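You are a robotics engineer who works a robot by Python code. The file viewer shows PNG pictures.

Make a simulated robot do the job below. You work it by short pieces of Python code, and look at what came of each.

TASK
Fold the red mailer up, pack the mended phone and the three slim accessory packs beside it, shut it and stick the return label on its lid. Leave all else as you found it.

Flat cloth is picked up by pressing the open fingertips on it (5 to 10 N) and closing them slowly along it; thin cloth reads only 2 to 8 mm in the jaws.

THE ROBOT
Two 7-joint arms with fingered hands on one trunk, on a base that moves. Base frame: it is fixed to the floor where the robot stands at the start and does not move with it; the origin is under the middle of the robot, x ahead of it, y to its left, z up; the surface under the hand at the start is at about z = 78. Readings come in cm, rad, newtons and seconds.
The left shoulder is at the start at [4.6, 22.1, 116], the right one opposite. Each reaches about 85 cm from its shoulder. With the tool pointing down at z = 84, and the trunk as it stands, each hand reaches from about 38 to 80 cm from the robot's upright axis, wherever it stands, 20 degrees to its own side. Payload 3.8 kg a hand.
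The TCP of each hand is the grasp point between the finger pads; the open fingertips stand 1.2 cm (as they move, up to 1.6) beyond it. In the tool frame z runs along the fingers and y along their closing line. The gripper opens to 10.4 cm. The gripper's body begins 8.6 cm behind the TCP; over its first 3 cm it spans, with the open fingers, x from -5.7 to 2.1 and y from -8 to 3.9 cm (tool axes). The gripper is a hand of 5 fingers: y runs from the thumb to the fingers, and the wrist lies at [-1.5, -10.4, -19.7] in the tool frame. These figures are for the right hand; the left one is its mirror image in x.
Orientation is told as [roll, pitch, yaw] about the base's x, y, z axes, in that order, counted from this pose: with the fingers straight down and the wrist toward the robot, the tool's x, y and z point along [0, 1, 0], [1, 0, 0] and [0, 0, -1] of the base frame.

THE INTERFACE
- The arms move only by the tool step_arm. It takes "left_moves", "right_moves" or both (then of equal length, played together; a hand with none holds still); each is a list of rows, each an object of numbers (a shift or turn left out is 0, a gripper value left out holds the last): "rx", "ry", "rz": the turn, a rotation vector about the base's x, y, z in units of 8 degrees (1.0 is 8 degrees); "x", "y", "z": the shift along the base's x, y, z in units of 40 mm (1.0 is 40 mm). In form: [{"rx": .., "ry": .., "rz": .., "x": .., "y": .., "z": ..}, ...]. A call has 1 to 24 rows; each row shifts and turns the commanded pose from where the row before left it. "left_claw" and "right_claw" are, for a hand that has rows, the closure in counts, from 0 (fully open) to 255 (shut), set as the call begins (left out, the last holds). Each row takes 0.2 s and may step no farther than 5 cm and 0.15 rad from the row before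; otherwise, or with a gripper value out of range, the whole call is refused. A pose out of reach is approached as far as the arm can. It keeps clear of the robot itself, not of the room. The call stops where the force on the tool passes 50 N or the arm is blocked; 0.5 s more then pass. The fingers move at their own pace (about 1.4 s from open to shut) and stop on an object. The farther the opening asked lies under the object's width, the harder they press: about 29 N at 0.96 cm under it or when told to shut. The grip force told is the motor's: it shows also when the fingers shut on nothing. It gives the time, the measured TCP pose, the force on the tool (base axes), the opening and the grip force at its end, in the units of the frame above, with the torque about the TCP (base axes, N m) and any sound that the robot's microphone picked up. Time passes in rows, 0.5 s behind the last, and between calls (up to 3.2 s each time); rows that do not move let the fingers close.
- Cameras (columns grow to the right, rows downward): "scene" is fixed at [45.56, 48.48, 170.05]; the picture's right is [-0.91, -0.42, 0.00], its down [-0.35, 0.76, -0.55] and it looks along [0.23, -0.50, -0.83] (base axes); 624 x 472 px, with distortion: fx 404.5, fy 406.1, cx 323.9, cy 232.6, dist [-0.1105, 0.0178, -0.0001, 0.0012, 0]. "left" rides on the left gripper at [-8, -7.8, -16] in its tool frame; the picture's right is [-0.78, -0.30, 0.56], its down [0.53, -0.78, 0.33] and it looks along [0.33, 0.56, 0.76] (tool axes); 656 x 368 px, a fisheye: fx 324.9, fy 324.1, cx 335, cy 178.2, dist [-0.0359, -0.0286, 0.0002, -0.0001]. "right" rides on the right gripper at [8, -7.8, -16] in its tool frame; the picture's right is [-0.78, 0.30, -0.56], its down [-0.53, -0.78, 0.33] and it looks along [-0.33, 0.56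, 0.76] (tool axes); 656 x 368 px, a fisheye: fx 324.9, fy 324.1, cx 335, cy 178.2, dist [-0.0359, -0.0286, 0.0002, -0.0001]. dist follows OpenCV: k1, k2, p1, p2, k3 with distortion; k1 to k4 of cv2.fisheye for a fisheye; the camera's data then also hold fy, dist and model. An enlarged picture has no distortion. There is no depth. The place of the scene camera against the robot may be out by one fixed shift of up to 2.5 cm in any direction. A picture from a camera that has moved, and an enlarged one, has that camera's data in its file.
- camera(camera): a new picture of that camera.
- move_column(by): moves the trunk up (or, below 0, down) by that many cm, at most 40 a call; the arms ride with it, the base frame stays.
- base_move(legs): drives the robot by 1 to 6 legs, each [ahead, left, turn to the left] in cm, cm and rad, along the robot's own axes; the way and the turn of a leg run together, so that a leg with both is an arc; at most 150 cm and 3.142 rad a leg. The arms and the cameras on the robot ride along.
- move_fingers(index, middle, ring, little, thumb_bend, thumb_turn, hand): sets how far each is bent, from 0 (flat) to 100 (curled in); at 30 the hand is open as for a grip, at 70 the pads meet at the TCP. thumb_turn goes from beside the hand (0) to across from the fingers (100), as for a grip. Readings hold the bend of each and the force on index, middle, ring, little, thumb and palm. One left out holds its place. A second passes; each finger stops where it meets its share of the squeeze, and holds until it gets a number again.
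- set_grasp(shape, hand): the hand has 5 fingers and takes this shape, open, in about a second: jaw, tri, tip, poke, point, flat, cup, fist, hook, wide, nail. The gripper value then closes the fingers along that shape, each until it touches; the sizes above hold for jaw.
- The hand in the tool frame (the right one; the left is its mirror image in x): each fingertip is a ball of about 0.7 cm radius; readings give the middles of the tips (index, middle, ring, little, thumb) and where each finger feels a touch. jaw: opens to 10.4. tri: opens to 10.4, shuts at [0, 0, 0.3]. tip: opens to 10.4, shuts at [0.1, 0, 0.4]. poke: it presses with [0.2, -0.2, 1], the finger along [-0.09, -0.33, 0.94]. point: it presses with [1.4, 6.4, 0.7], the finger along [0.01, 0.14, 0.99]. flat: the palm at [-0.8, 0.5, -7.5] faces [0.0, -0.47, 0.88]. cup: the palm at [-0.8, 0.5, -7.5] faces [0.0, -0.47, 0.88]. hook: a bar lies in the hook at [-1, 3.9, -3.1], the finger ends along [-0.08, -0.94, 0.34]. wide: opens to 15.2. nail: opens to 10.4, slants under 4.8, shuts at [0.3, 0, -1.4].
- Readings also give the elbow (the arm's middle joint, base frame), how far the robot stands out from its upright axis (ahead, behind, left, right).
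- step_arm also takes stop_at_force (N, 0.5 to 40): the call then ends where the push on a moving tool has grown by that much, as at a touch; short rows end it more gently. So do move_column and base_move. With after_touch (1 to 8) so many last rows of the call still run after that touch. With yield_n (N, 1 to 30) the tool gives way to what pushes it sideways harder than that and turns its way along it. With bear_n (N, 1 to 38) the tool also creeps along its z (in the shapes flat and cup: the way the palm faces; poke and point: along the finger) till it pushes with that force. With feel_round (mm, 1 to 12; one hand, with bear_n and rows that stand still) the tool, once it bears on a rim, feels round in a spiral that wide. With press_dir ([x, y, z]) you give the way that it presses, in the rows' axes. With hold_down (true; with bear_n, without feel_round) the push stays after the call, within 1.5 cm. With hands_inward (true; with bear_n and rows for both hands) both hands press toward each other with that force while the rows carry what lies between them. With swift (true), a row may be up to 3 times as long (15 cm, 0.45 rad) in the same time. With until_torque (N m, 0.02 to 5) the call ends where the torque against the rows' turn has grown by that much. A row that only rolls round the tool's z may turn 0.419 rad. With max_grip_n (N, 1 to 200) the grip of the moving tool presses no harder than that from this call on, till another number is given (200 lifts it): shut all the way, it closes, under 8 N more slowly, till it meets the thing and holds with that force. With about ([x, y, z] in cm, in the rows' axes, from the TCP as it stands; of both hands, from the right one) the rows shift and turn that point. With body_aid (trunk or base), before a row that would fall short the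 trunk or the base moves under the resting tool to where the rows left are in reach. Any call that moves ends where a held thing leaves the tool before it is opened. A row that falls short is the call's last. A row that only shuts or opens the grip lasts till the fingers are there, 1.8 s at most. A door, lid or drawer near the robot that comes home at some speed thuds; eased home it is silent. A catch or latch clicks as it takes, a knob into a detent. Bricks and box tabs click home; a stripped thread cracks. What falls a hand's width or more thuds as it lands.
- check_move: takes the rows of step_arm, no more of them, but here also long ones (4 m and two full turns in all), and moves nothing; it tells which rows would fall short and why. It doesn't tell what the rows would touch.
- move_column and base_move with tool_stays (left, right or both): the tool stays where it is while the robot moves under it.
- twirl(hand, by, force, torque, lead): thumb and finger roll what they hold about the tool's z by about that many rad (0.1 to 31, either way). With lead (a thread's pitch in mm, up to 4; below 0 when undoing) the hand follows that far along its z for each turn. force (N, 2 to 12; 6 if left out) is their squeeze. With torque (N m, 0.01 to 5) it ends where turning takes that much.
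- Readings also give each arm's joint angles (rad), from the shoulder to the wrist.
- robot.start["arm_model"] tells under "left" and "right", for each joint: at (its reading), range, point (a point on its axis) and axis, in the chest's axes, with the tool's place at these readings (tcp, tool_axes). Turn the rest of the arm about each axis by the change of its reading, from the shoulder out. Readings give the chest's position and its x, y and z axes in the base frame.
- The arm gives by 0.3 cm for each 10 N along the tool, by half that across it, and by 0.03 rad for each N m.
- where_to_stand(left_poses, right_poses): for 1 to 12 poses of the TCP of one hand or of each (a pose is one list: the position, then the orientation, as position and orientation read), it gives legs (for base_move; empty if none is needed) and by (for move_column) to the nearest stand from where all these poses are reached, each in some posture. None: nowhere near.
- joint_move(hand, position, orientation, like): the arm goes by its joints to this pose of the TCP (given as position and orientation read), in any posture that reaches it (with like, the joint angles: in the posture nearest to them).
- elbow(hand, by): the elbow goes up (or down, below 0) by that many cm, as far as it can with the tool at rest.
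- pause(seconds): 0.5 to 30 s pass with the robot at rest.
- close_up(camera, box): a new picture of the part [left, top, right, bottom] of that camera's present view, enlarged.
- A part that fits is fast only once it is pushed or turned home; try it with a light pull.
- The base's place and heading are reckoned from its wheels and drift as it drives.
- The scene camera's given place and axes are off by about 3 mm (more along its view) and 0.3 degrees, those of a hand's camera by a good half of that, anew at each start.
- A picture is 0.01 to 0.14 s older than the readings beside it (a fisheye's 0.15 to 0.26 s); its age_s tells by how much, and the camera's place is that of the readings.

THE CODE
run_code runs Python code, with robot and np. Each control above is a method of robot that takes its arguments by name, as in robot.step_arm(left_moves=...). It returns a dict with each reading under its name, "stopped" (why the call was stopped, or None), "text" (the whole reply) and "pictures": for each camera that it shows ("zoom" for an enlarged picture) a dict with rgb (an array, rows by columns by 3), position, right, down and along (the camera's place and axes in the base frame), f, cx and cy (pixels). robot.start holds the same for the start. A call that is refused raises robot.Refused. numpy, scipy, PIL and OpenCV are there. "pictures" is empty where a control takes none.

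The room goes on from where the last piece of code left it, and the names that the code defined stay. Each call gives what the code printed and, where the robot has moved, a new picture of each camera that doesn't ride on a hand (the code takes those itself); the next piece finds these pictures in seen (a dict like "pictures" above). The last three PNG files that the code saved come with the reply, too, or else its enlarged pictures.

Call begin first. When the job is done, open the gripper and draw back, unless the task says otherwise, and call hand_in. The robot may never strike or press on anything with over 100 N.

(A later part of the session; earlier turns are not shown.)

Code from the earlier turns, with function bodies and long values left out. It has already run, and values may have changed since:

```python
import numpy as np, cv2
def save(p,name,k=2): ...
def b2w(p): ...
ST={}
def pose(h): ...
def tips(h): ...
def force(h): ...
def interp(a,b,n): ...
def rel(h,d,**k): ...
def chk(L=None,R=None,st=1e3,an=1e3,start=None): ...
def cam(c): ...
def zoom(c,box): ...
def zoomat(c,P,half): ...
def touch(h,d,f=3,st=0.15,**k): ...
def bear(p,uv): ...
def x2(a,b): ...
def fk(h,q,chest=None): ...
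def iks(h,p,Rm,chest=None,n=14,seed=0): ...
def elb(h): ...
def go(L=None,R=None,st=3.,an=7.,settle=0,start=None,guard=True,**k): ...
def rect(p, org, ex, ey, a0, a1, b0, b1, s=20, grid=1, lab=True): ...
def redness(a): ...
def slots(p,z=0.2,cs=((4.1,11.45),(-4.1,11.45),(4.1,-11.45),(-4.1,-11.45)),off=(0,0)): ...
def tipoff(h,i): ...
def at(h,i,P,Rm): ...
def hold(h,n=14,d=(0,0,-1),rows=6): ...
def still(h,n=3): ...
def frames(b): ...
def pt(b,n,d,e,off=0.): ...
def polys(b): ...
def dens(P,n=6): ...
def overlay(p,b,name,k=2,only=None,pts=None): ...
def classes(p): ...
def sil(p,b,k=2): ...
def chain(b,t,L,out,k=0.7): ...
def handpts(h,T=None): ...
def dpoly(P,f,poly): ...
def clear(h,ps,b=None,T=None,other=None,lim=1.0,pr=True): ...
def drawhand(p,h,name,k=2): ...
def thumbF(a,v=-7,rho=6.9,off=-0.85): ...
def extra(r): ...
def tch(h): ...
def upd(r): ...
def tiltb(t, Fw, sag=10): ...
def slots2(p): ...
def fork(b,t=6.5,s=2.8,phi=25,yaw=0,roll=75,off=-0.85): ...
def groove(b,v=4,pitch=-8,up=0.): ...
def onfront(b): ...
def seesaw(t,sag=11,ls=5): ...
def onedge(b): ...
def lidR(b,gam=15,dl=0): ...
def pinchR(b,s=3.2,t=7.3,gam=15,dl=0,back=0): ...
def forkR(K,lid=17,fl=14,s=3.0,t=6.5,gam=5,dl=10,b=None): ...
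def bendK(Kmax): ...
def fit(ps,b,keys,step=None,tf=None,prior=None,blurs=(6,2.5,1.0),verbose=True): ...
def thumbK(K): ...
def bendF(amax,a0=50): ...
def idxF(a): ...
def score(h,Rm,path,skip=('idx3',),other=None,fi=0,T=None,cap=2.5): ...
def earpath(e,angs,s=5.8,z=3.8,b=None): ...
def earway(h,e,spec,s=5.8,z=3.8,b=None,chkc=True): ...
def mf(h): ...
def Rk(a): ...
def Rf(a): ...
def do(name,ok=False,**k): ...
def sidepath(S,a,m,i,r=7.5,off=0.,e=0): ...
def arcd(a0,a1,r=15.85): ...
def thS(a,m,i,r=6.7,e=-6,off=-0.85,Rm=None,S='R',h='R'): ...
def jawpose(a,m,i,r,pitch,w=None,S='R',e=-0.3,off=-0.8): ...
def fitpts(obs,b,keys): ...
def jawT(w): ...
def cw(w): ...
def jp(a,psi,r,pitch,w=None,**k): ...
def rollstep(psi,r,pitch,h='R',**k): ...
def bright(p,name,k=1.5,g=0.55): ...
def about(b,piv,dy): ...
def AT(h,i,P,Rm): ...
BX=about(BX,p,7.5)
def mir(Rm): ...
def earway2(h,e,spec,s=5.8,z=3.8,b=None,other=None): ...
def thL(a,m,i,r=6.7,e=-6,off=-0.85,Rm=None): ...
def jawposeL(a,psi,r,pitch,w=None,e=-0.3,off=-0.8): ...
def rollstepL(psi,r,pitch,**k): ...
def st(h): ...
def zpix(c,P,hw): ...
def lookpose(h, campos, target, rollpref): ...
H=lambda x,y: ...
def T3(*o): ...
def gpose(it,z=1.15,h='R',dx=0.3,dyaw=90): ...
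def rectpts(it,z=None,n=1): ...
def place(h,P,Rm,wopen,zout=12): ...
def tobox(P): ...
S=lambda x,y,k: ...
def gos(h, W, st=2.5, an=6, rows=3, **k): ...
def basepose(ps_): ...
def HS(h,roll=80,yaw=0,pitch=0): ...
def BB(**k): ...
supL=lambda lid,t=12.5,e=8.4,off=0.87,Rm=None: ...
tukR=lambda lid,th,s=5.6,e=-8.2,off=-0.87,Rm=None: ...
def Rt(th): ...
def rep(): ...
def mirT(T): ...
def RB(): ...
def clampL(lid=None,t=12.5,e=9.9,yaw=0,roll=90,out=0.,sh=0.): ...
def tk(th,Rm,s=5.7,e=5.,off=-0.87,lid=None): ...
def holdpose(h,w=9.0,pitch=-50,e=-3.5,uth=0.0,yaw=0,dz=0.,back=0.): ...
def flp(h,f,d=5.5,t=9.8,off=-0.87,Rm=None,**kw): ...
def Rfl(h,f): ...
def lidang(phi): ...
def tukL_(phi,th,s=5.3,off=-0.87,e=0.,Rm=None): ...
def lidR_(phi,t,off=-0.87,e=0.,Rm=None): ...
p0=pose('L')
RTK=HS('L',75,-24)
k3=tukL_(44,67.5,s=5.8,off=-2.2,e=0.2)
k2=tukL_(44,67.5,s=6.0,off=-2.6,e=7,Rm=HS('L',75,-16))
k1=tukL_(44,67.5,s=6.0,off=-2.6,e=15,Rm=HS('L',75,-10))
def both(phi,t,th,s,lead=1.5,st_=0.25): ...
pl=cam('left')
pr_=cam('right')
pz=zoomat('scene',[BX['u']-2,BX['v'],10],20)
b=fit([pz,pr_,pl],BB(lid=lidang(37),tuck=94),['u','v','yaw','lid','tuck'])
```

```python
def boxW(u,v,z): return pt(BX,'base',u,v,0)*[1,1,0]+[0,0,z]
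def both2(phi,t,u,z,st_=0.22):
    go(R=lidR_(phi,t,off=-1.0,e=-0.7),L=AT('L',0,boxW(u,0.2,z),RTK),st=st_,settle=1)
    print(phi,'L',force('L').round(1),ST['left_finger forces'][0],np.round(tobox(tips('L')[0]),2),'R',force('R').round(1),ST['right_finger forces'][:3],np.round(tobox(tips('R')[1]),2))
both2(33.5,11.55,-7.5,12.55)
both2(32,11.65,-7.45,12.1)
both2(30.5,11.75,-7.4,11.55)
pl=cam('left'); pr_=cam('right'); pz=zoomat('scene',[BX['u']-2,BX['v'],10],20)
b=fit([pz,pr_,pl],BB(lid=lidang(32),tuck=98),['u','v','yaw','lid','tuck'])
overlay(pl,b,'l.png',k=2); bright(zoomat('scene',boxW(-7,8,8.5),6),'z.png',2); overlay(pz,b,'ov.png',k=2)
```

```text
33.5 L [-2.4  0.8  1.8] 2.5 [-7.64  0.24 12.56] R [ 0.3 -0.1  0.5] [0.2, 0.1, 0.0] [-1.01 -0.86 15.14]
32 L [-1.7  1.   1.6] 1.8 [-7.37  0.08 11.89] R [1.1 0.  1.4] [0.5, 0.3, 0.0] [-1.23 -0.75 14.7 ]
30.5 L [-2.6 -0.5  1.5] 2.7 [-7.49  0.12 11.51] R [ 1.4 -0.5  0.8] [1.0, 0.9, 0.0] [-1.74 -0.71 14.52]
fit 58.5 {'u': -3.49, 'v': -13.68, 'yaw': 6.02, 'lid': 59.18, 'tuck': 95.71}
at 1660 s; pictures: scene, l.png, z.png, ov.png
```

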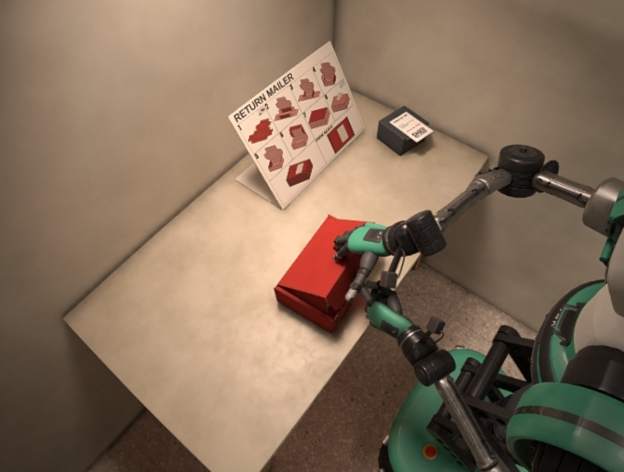

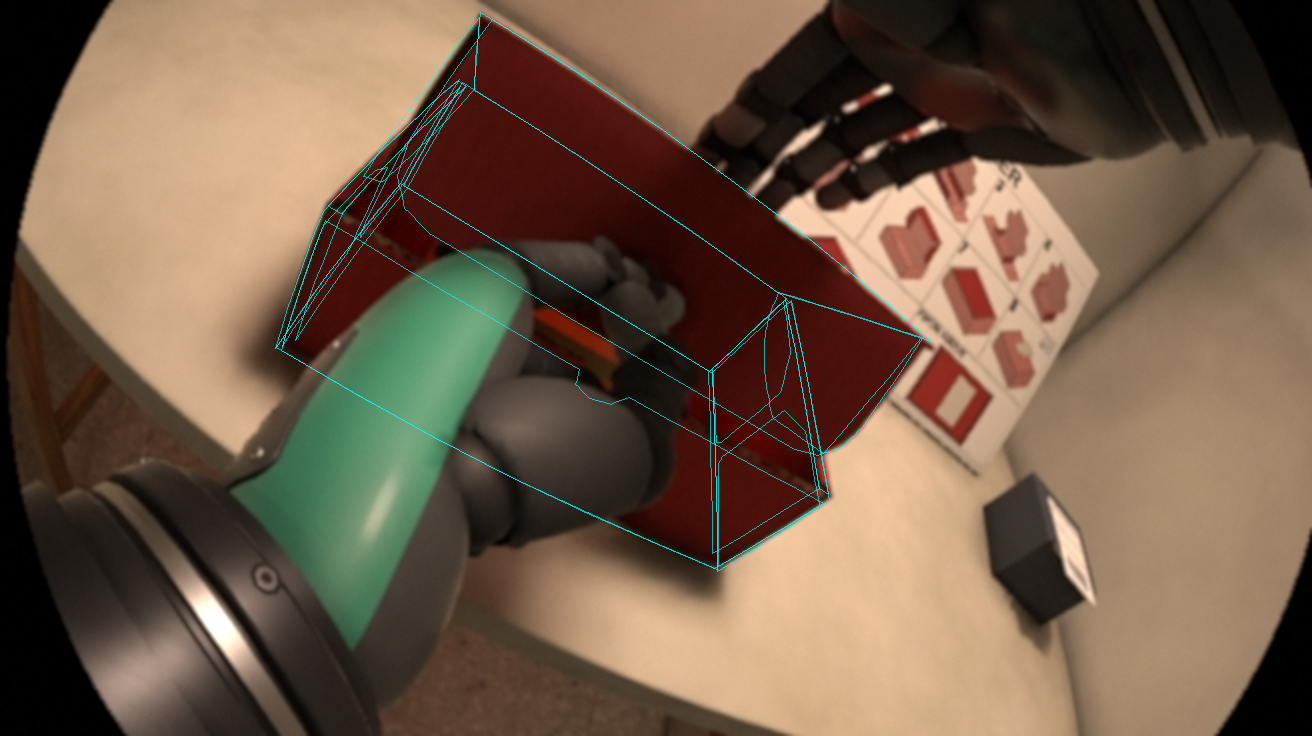

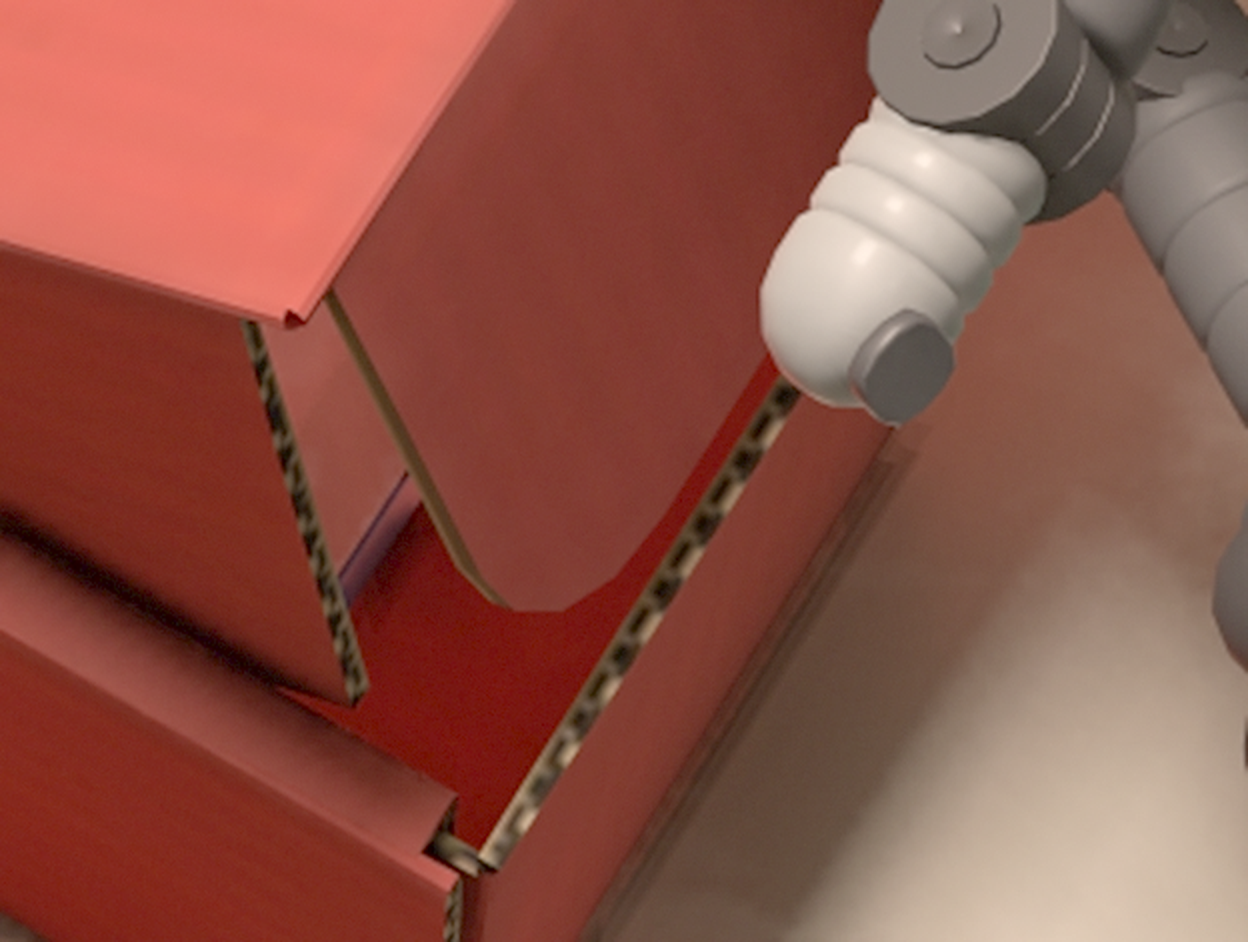

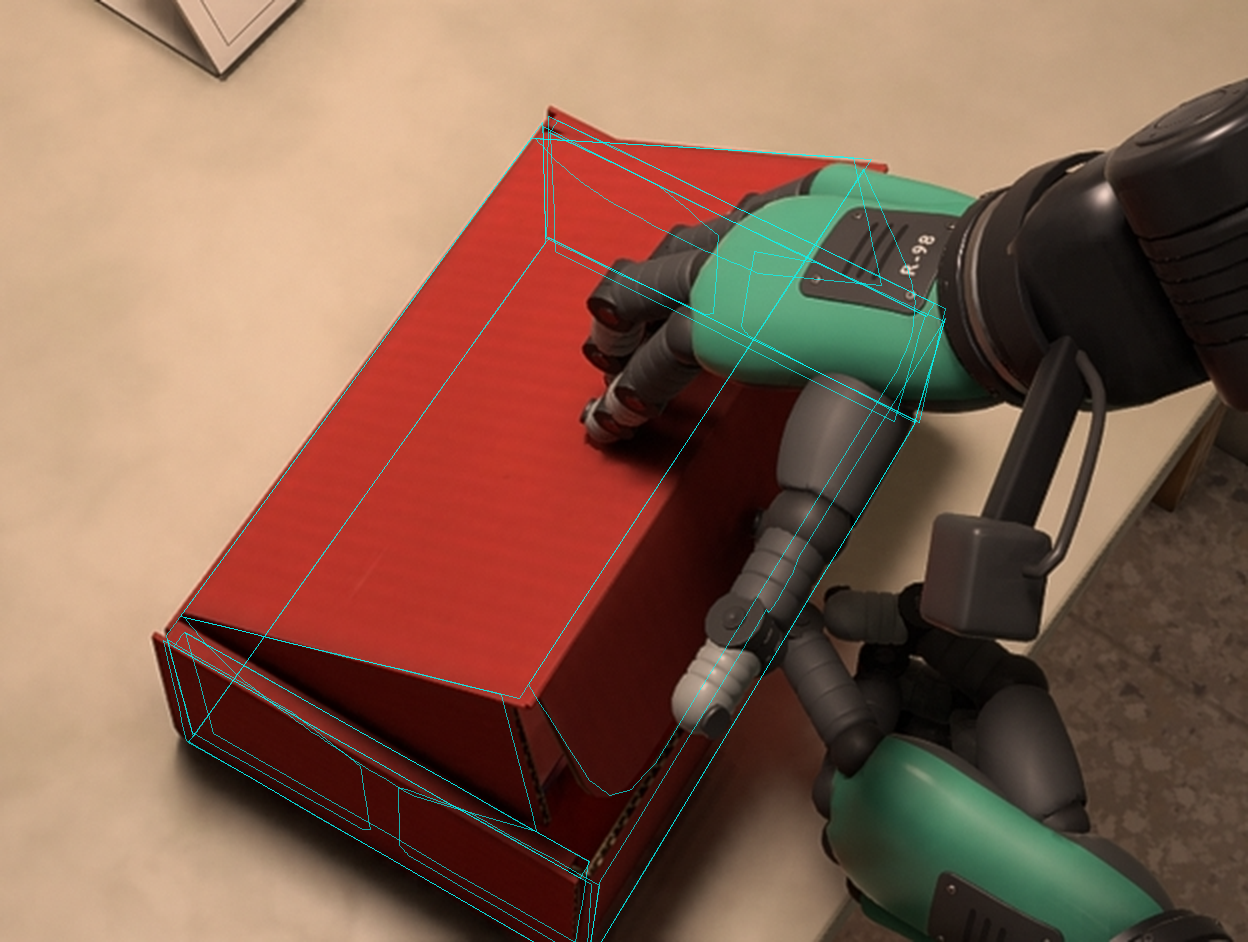

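```python
both2(29.3,11.85,-7.2,11.15)
both2(27.7,11.9,-7.15,10.65)
both2(26,11.95,-7.15,10.1)
bright(zoomat('scene',boxW(-7,8,8.5),6),'z.png',2); pl=cam('left'); bright(pl,'l.png',2)
pz=zoomat('scene',[BX['u']-2,BX['v'],10],20); overlay(pz,BB(lid=lidang(27),tuck=101),'ov.png',k=2)
```

```text
29.3 L [-2.3 -1.9  1.1] 2.9 [-7.38  0.23 11.29] R [0.5 0.1 0.2] [0.6, 0.4, 0.1] [-1.83 -0.66 14.43]
27.7 L [-2.3 -1.4  0.2] 2.9 [-7.08  0.34 10.6 ] R [0.  0.3 0.7] [0.6, 0.5, 0.0] [-2.3  -0.8  14.14]
26 L [-1.6 -1.6  1. ] 2.1 [-6.98  0.09 10.17] R [ 0.1 -0.9  0.6] [0.4, 0.2, 0.0] [-2.19 -0.64 13.88]
at 1663 s; pictures: scene, z.png, l.png, ov.png
```

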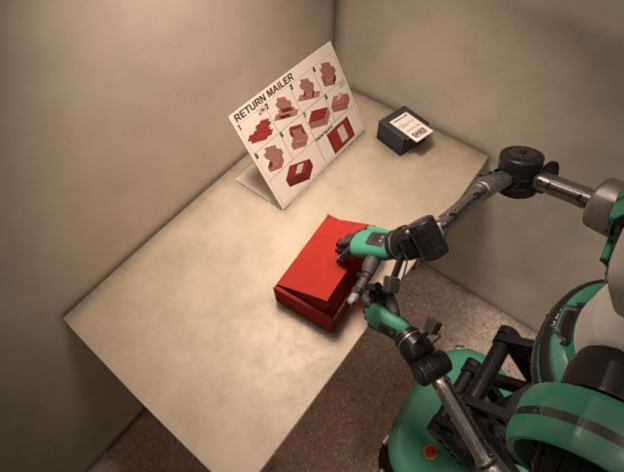

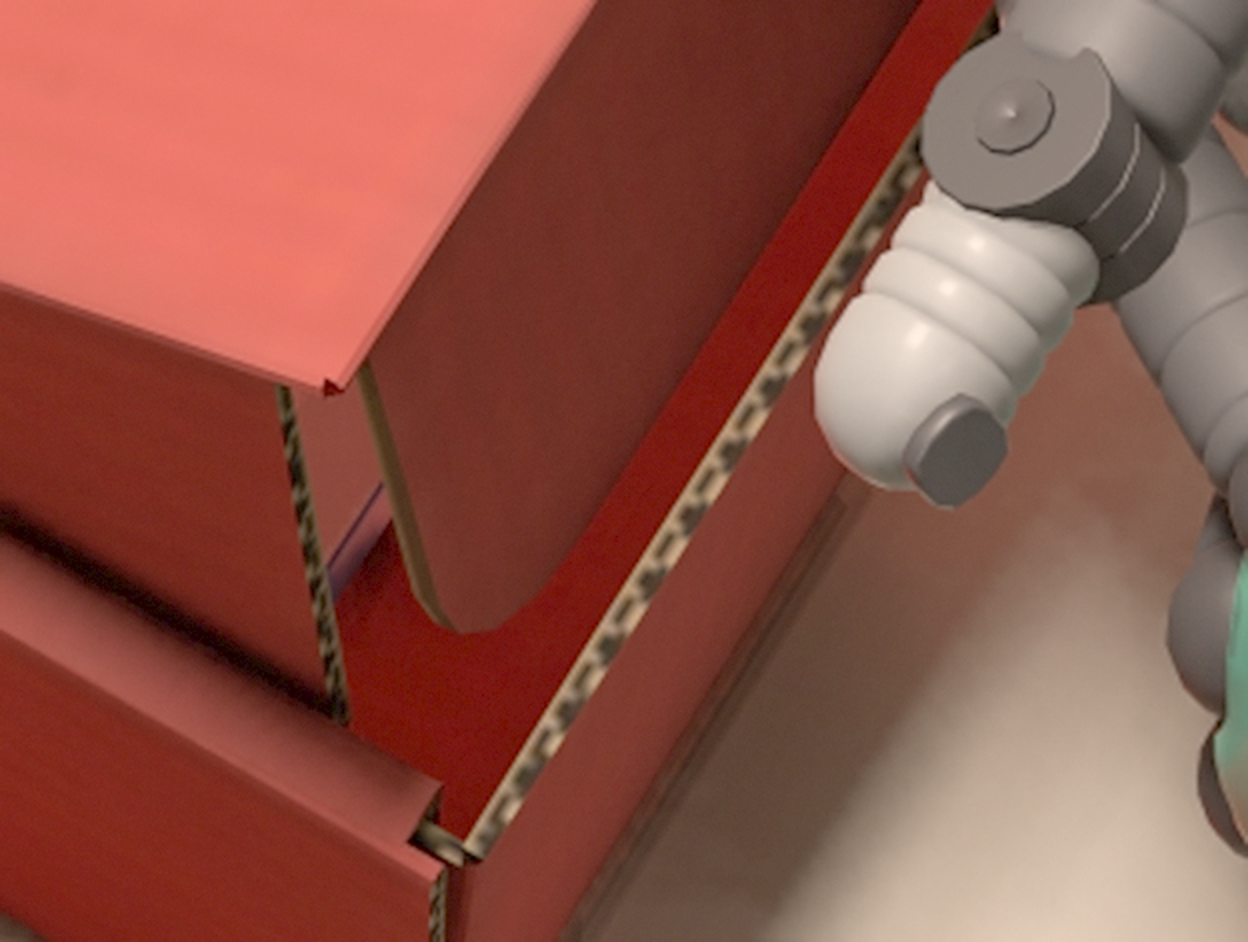

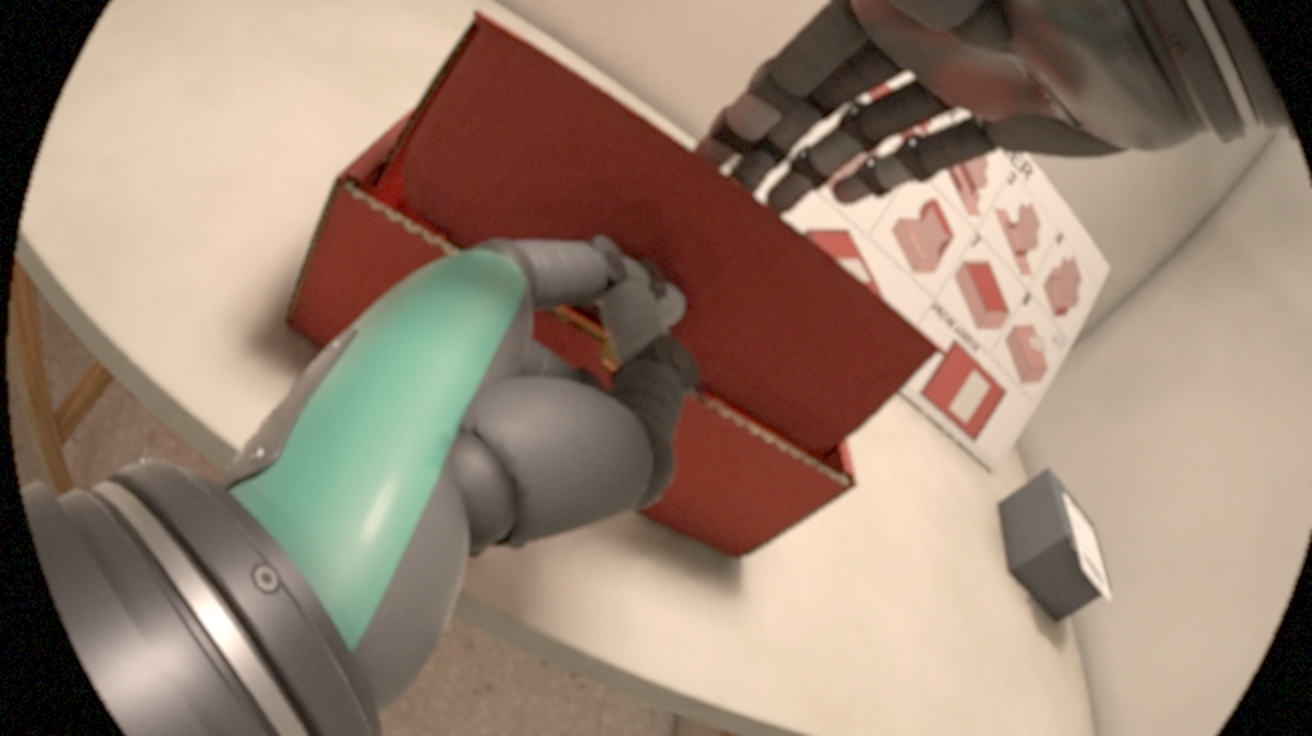

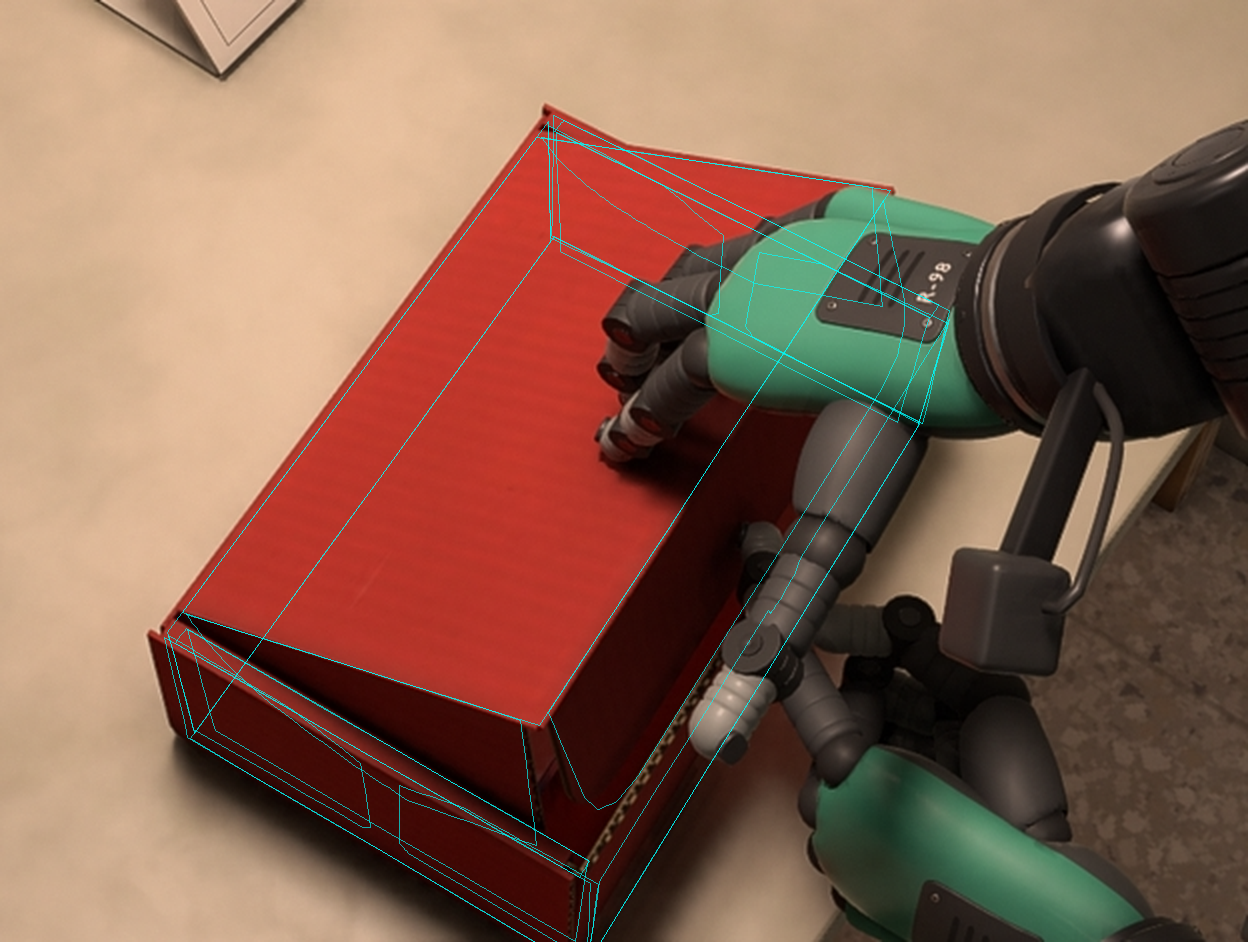

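```python
both2(24,11.95,-7.2,9.6)
both2(22,11.95,-7.3,9.15)
both2(20,11.95,-7.6,9.1)
both2(18,11.95,-8.2,9.2)
both2(17,11.95,-9.5,9.6,st_=0.35)
bright(zoomat('scene',boxW(-7,8,8.5),6),'z.png',2); pl=cam('left'); bright(pl,'l.png',2)
pz=zoomat('scene',[BX['u']-2,BX['v'],10],20); overlay(pz,BB(lid=lidang(18),tuck=95),'ov.png',k=2)
```

```text
24 L [-1.7 -1.5  1.4] 1.9 [-7.23  0.29  9.58] R [0.8 0.2 1. ] [0.4, 0.4, 0.0] [-2.45 -0.66 13.56]
22 L [-2.6 -0.2  0.8] 2.5 [-7.38  0.06  9.04] R [ 1.1 -0.1  1.2] [0.6, 0.6, 0.1] [-2.82 -0.77 13.09]
20 L [-1.6  0.8 -1. ] 1.7 [-7.74  0.34  8.97] R [ 0.8 -0.9  2.1] [0.8, 1.4, 0.0] [-2.82 -0.77 12.89]
18 L [ 0.1  1.  -0.1] 0.1 [-7.67  0.23  9.34] R [ 0.3 -1.6  3.1] [0.6, 1.9, 0.0] [-3.02 -0.68 12.12]
17 L [0.4 0.6 0. ] 0.0 [-9.65  0.3   9.65] R [ 0.9 -0.1  1.6] [0.6, 0.9, 0.0] [-3.14 -0.72 12.27]
at 1668 s; pictures: scene, z.png, l.png, ov.png
```

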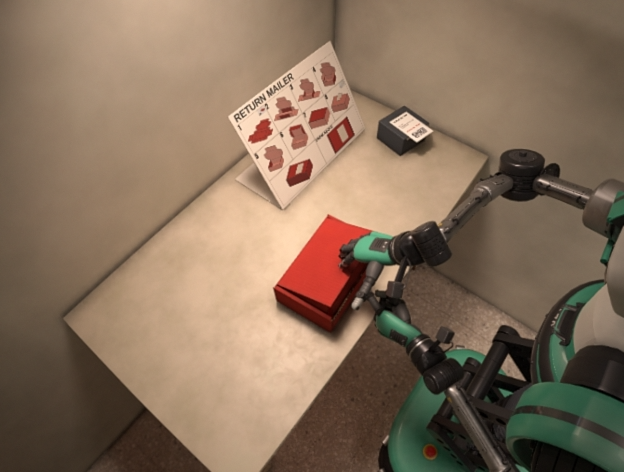

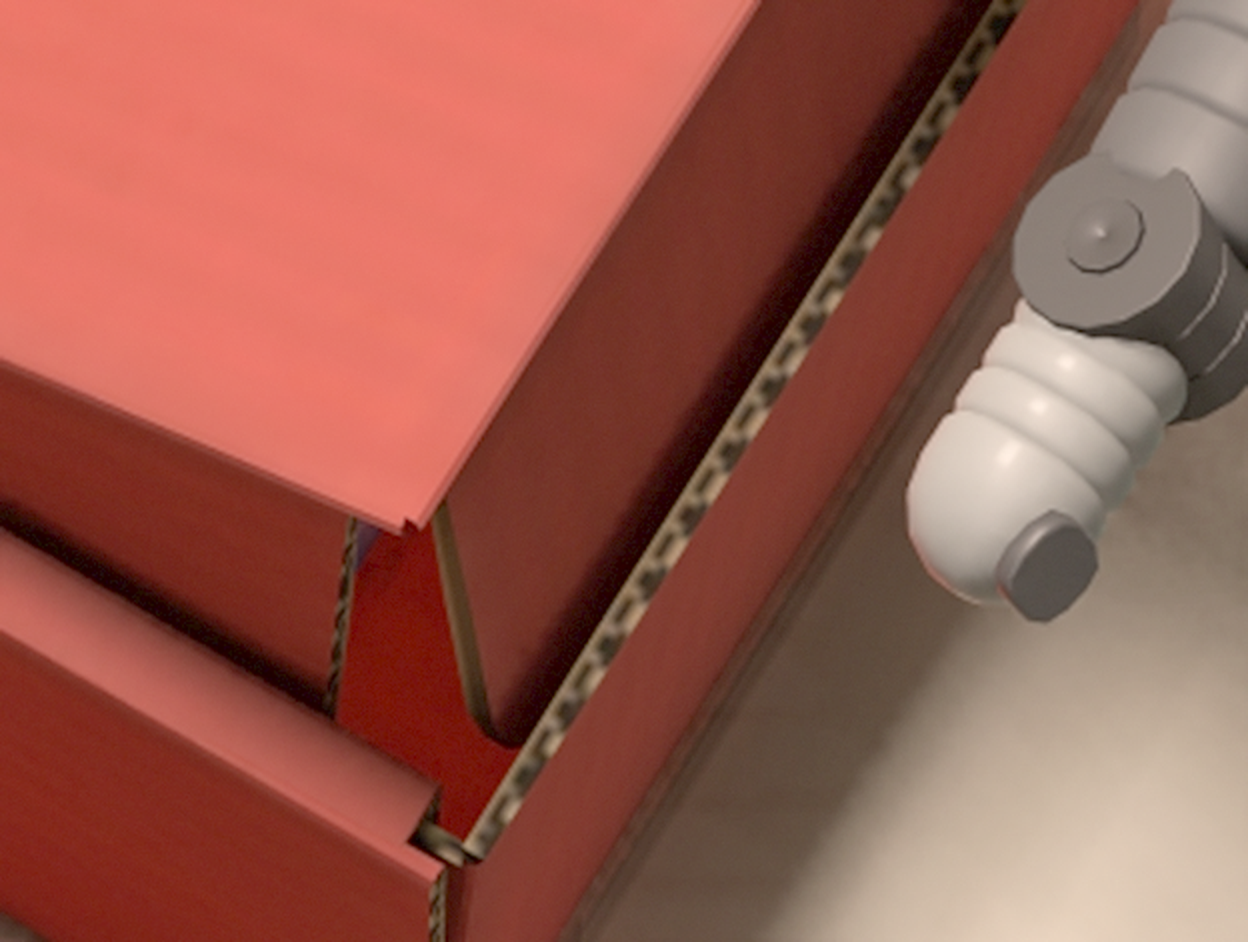

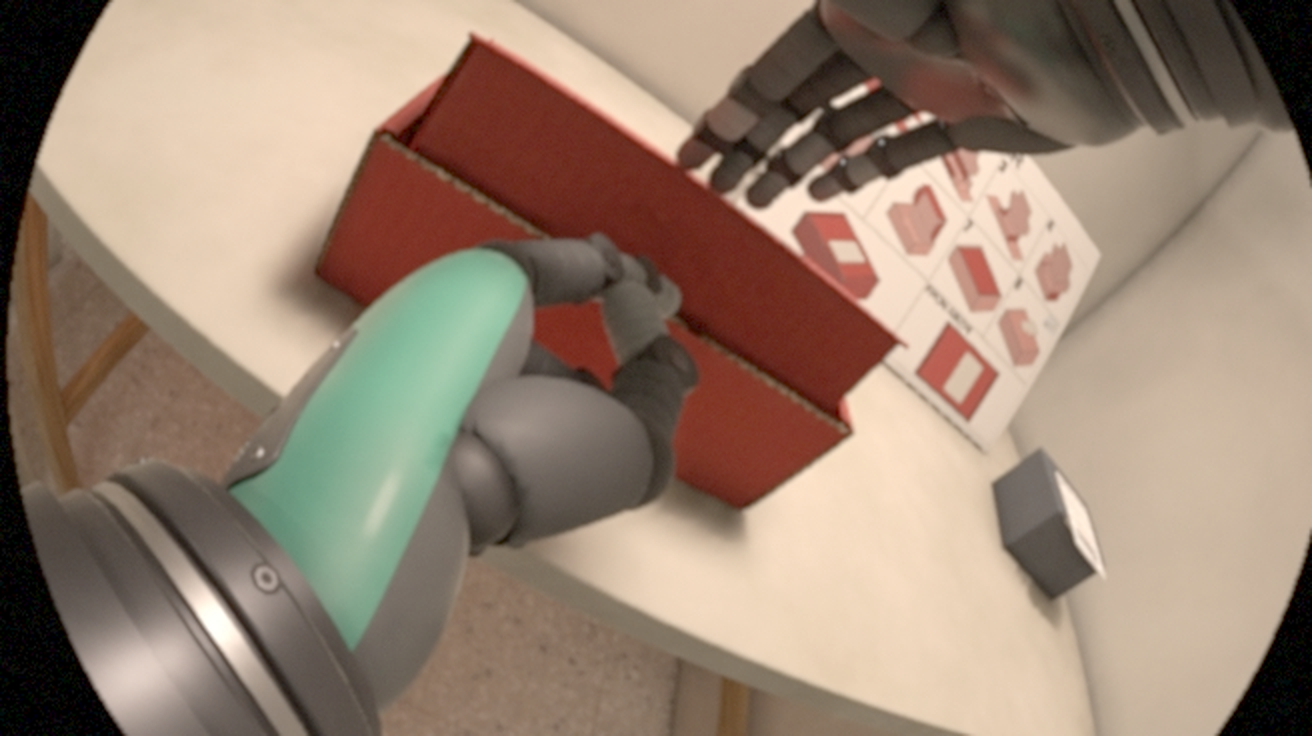

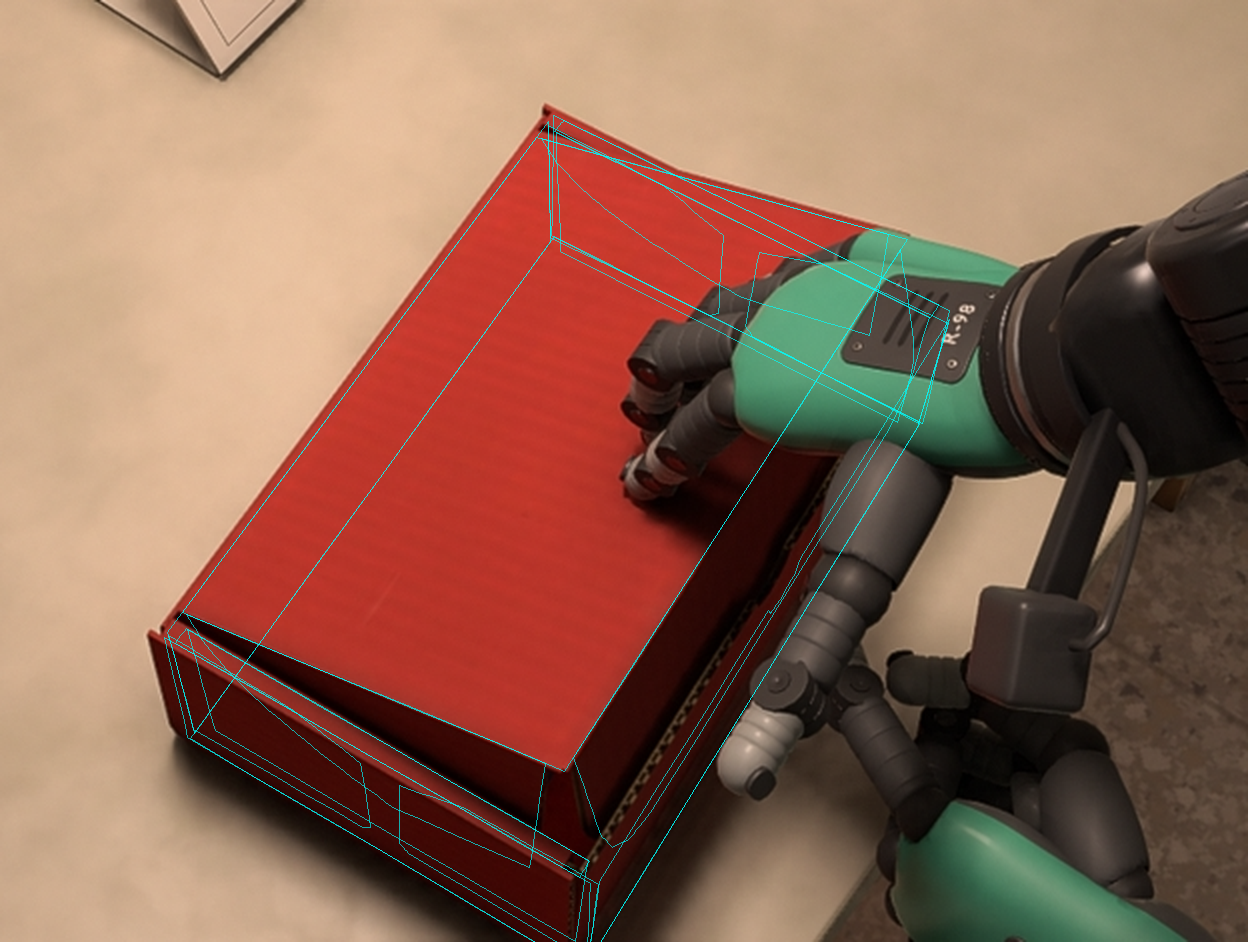

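```python
BX['u']=-3.35
w1=AT('L',0,boxW(-10.2,7,10),HS('L',75,-14)); w2=AT('L',0,boxW(-9.5,18,12),HS('L',75,-8)); w3=AT('L',0,boxW(-4,21,14),HS('L',75,-8))
p0=pose('L')
for a,c in [(p0,w1),(w1,w2),(w2,w3)]:
    for x in interp(a,c,3): clear('L',x,BB(lid=lidang(18),tuck=95),other=pose('R'),lim=2.5)
t=chk(L=[w1,w2,w3]); print(t[:200]); assert t.startswith('every')
gos('L',[w1,w2,w3],st=2.0)
for phi in (14,11,8,5,3,1):
    go(R=lidR_(phi,12.3,off=-1.0,e=-0.7),st=0.22,settle=1); print(phi,force('R').round(1),ST['right_finger forces'][:3],np.round(tobox(tips('R')[1]),2))
    if force('R')[2]>7: break
pl=cam('left'); bright(pl,'l.png',2)
pz=zoomat('scene',[BX['u']-2,BX['v'],10],20); save(pz,'ov.png',2)
```

```text
L [-19.3 -14.6   8.4] F/idx3:1.94 tuck/idx3:2.15 F/idx2:2.35
    L [-19.7 -12.1   8.5] F/idx3:2.1 tuck/idx3:2.29 F/idx2:2.45
    L [-20.2  -9.6   8.6] F/idx3:2.28 tuck/idx3:2.45
    L [-20.4  -5.7   9.3] tuck/idx3:2.37
    L [-20.5  -1.8   9.9] 
    L [-20.7   2.1  10.6] 
    L [-19.    3.3  11.3] 
    L [-17.3   4.4  11.9] 
    L [-15.5   5.6  12.6] 
every row is in reach | left fingertips at the last pose, as now bent (base frame): [[62.7, 26.4, 91.9], [55.7, 32.4, 91.0], [55.4, 33.3, 89.7], [55.4, 34.1, 88.7], [60.0, 29.5, 93.2]]
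[elbow] left hand out of reach, approached as far as the arm can: row 1
elbow lowered [-64.  23.  18.] [-69.  10.  13.]
14 [ 0.5 -1.1  1.5] [0.4, 1.7, 0.1] [-3.61 -0.56 11.96]
11 [0.6 0.7 1.2] [0.4, 1.5, 0.0] [-3.86 -0.54 11.3 ]
8 [0.5 0.5 0.6] [0.1, 1.5, 0.1] [-4.16 -0.73 10.39]
5 [-0.6  0.4  1.6] [0.0, 1.4, 0.1] [-3.99 -0.68  9.48]
3 [ 1.1 -0.9  1.3] [0.0, 1.5, 0.1] [-4.29 -0.58  9.61]
1 [ 0.2 -0.4  1.3] [0.0, 1.5, 0.1] [-4.4  -0.73  8.89]
at 1682 s; pictures: scene, l.png, ov.png
```

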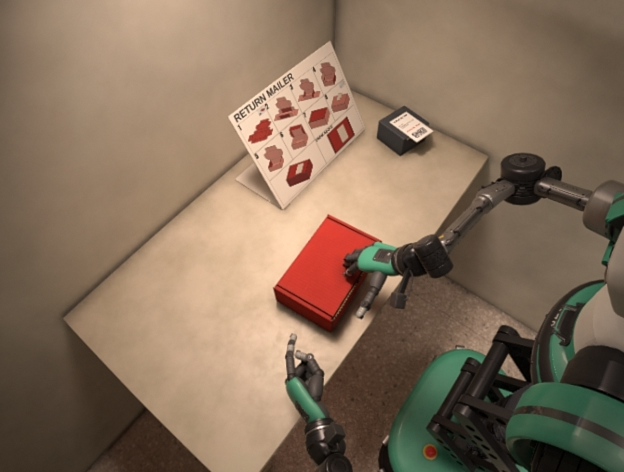

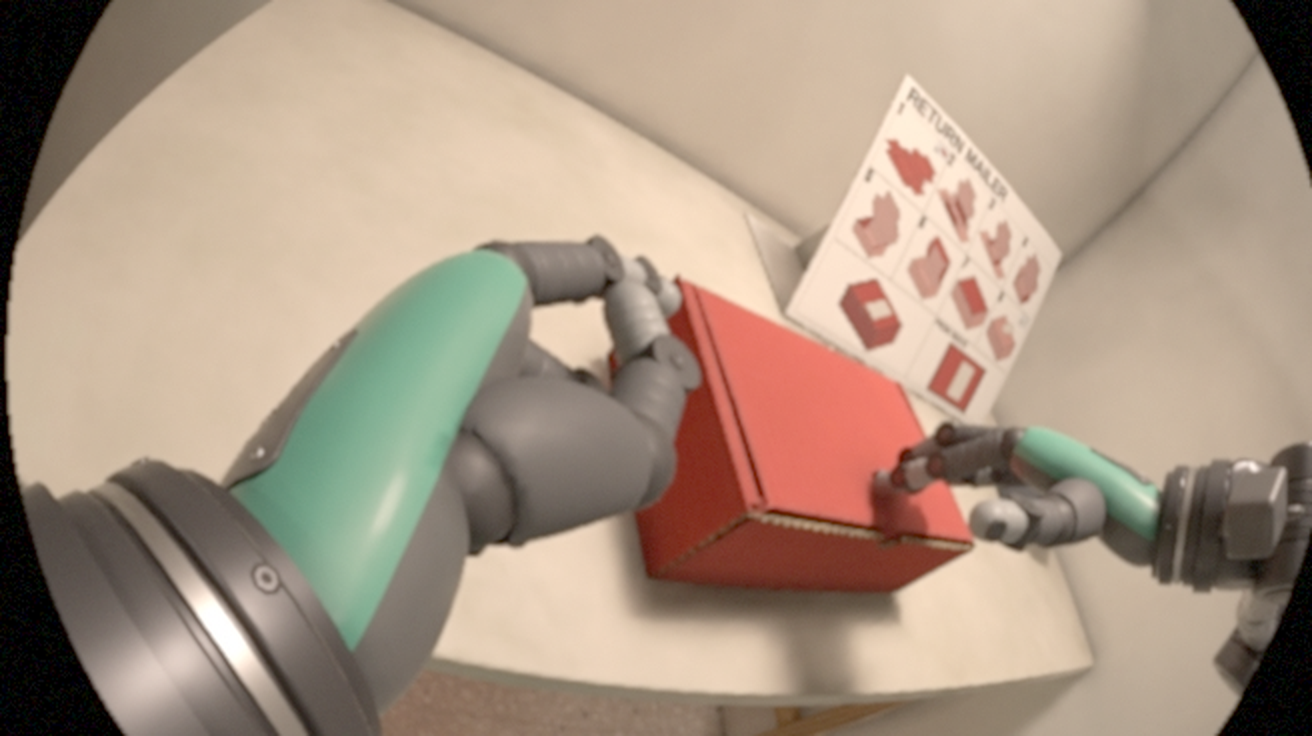

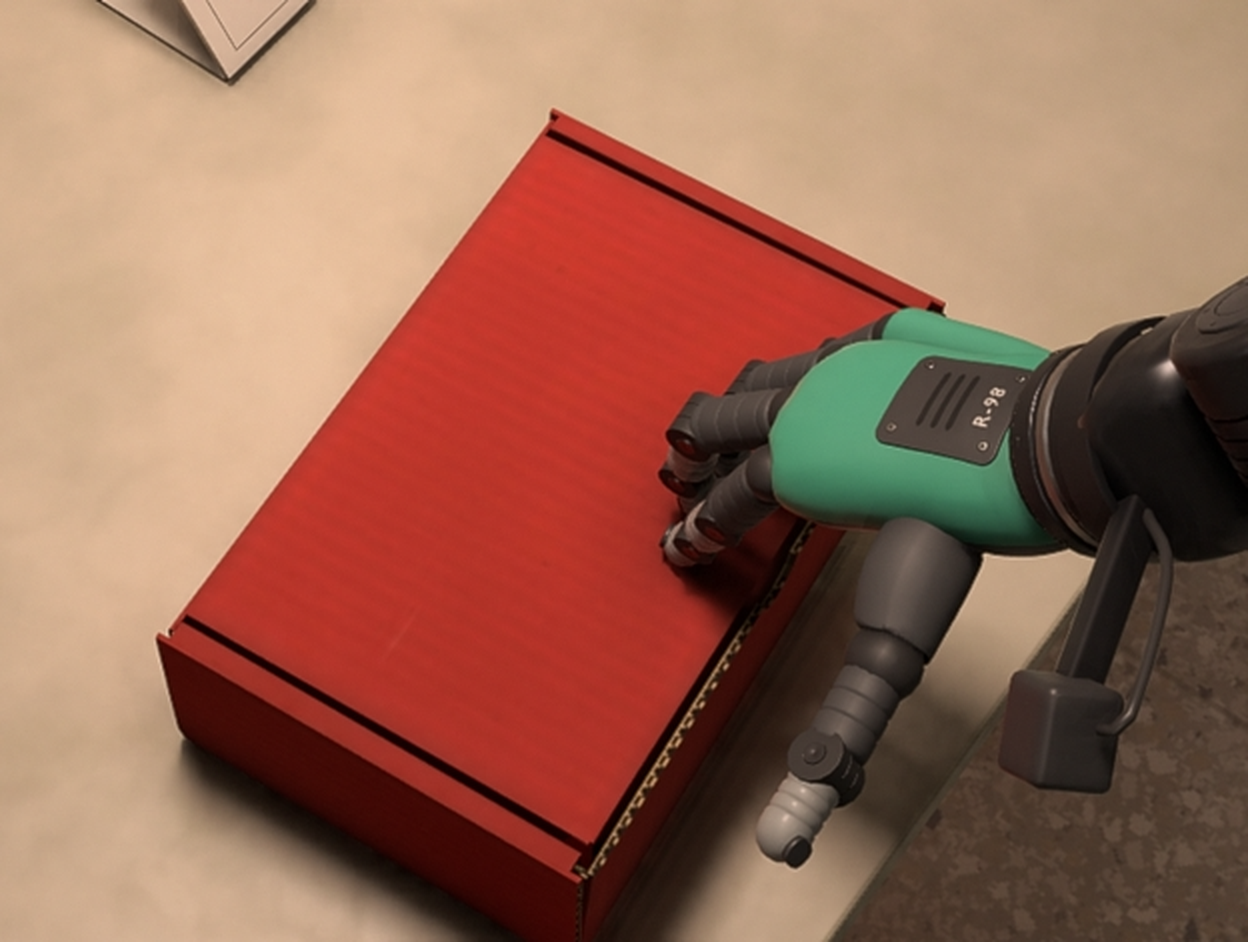

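```python
touch('R',[0,0,-1.0],f=4,st=0.1); print(force('R').round(1),ST['right_finger forces'][:3],np.round(tobox(tips('R')[1]),2))
hold('R',6,rows=6); print(force('R').round(1),ST['right_finger forces'][:3],np.round(tobox(tips('R')[1]),2))
do('pause',seconds=3); print(force('R').round(1),ST['right_finger forces'][:3],np.round(tobox(tips('R')[1]),2))
for i in range(5):
    rel('R',[0,0,0.4],st=0.15,settle=1); print(force('R').round(1),ST['right_finger forces'][:3],np.round(tobox(tips('R')[1]),2))
rel('R',[0,0,3],st=0.5); do('pause',seconds=2); print(ST['right_finger forces'][:3])
pl=cam('left'); bright(pl,'l.png',2)
pz=zoomat('scene',[BX['u']-2,BX['v'],10],20); save(pz,'ov.png',2)
```

```text
[step_arm] stopped in row 10 (right hand): touch
[0.  0.3 2.6] [0.0, 1.8, 0.0] [-4.44 -0.97  8.32]
[-0.7 -0.1  6.3] [0.0, 5.9, 0.0] [-4.36 -0.9   8.56]
[-1.7  1.1  5.3] [0.0, 6.0, 0.1] [-4.36 -0.9   8.55]
[ 0.2 -0.2  1.9] [0.0, 2.1, 0.0] [-4.45 -0.94  8.34]
[-0.7  1.1 -0.6] [0.0, 0.0, 0.0] [-4.47 -0.92  8.82]
[-0.2 -0.6  0.6] [0.0, 0.0, 0.0] [-4.58 -0.84  9.07]
[-0.4 -0.3 -0.5] [0.0, 0.0, 0.0] [-4.45 -0.82  9.43]
[ 0.2 -0.1  0.3] [0.1, 0.1, 0.0] [-4.46 -0.81  9.93]
[0.0, 0.1, 0.1]
at 1697 s; pictures: scene, l.png, ov.png
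```

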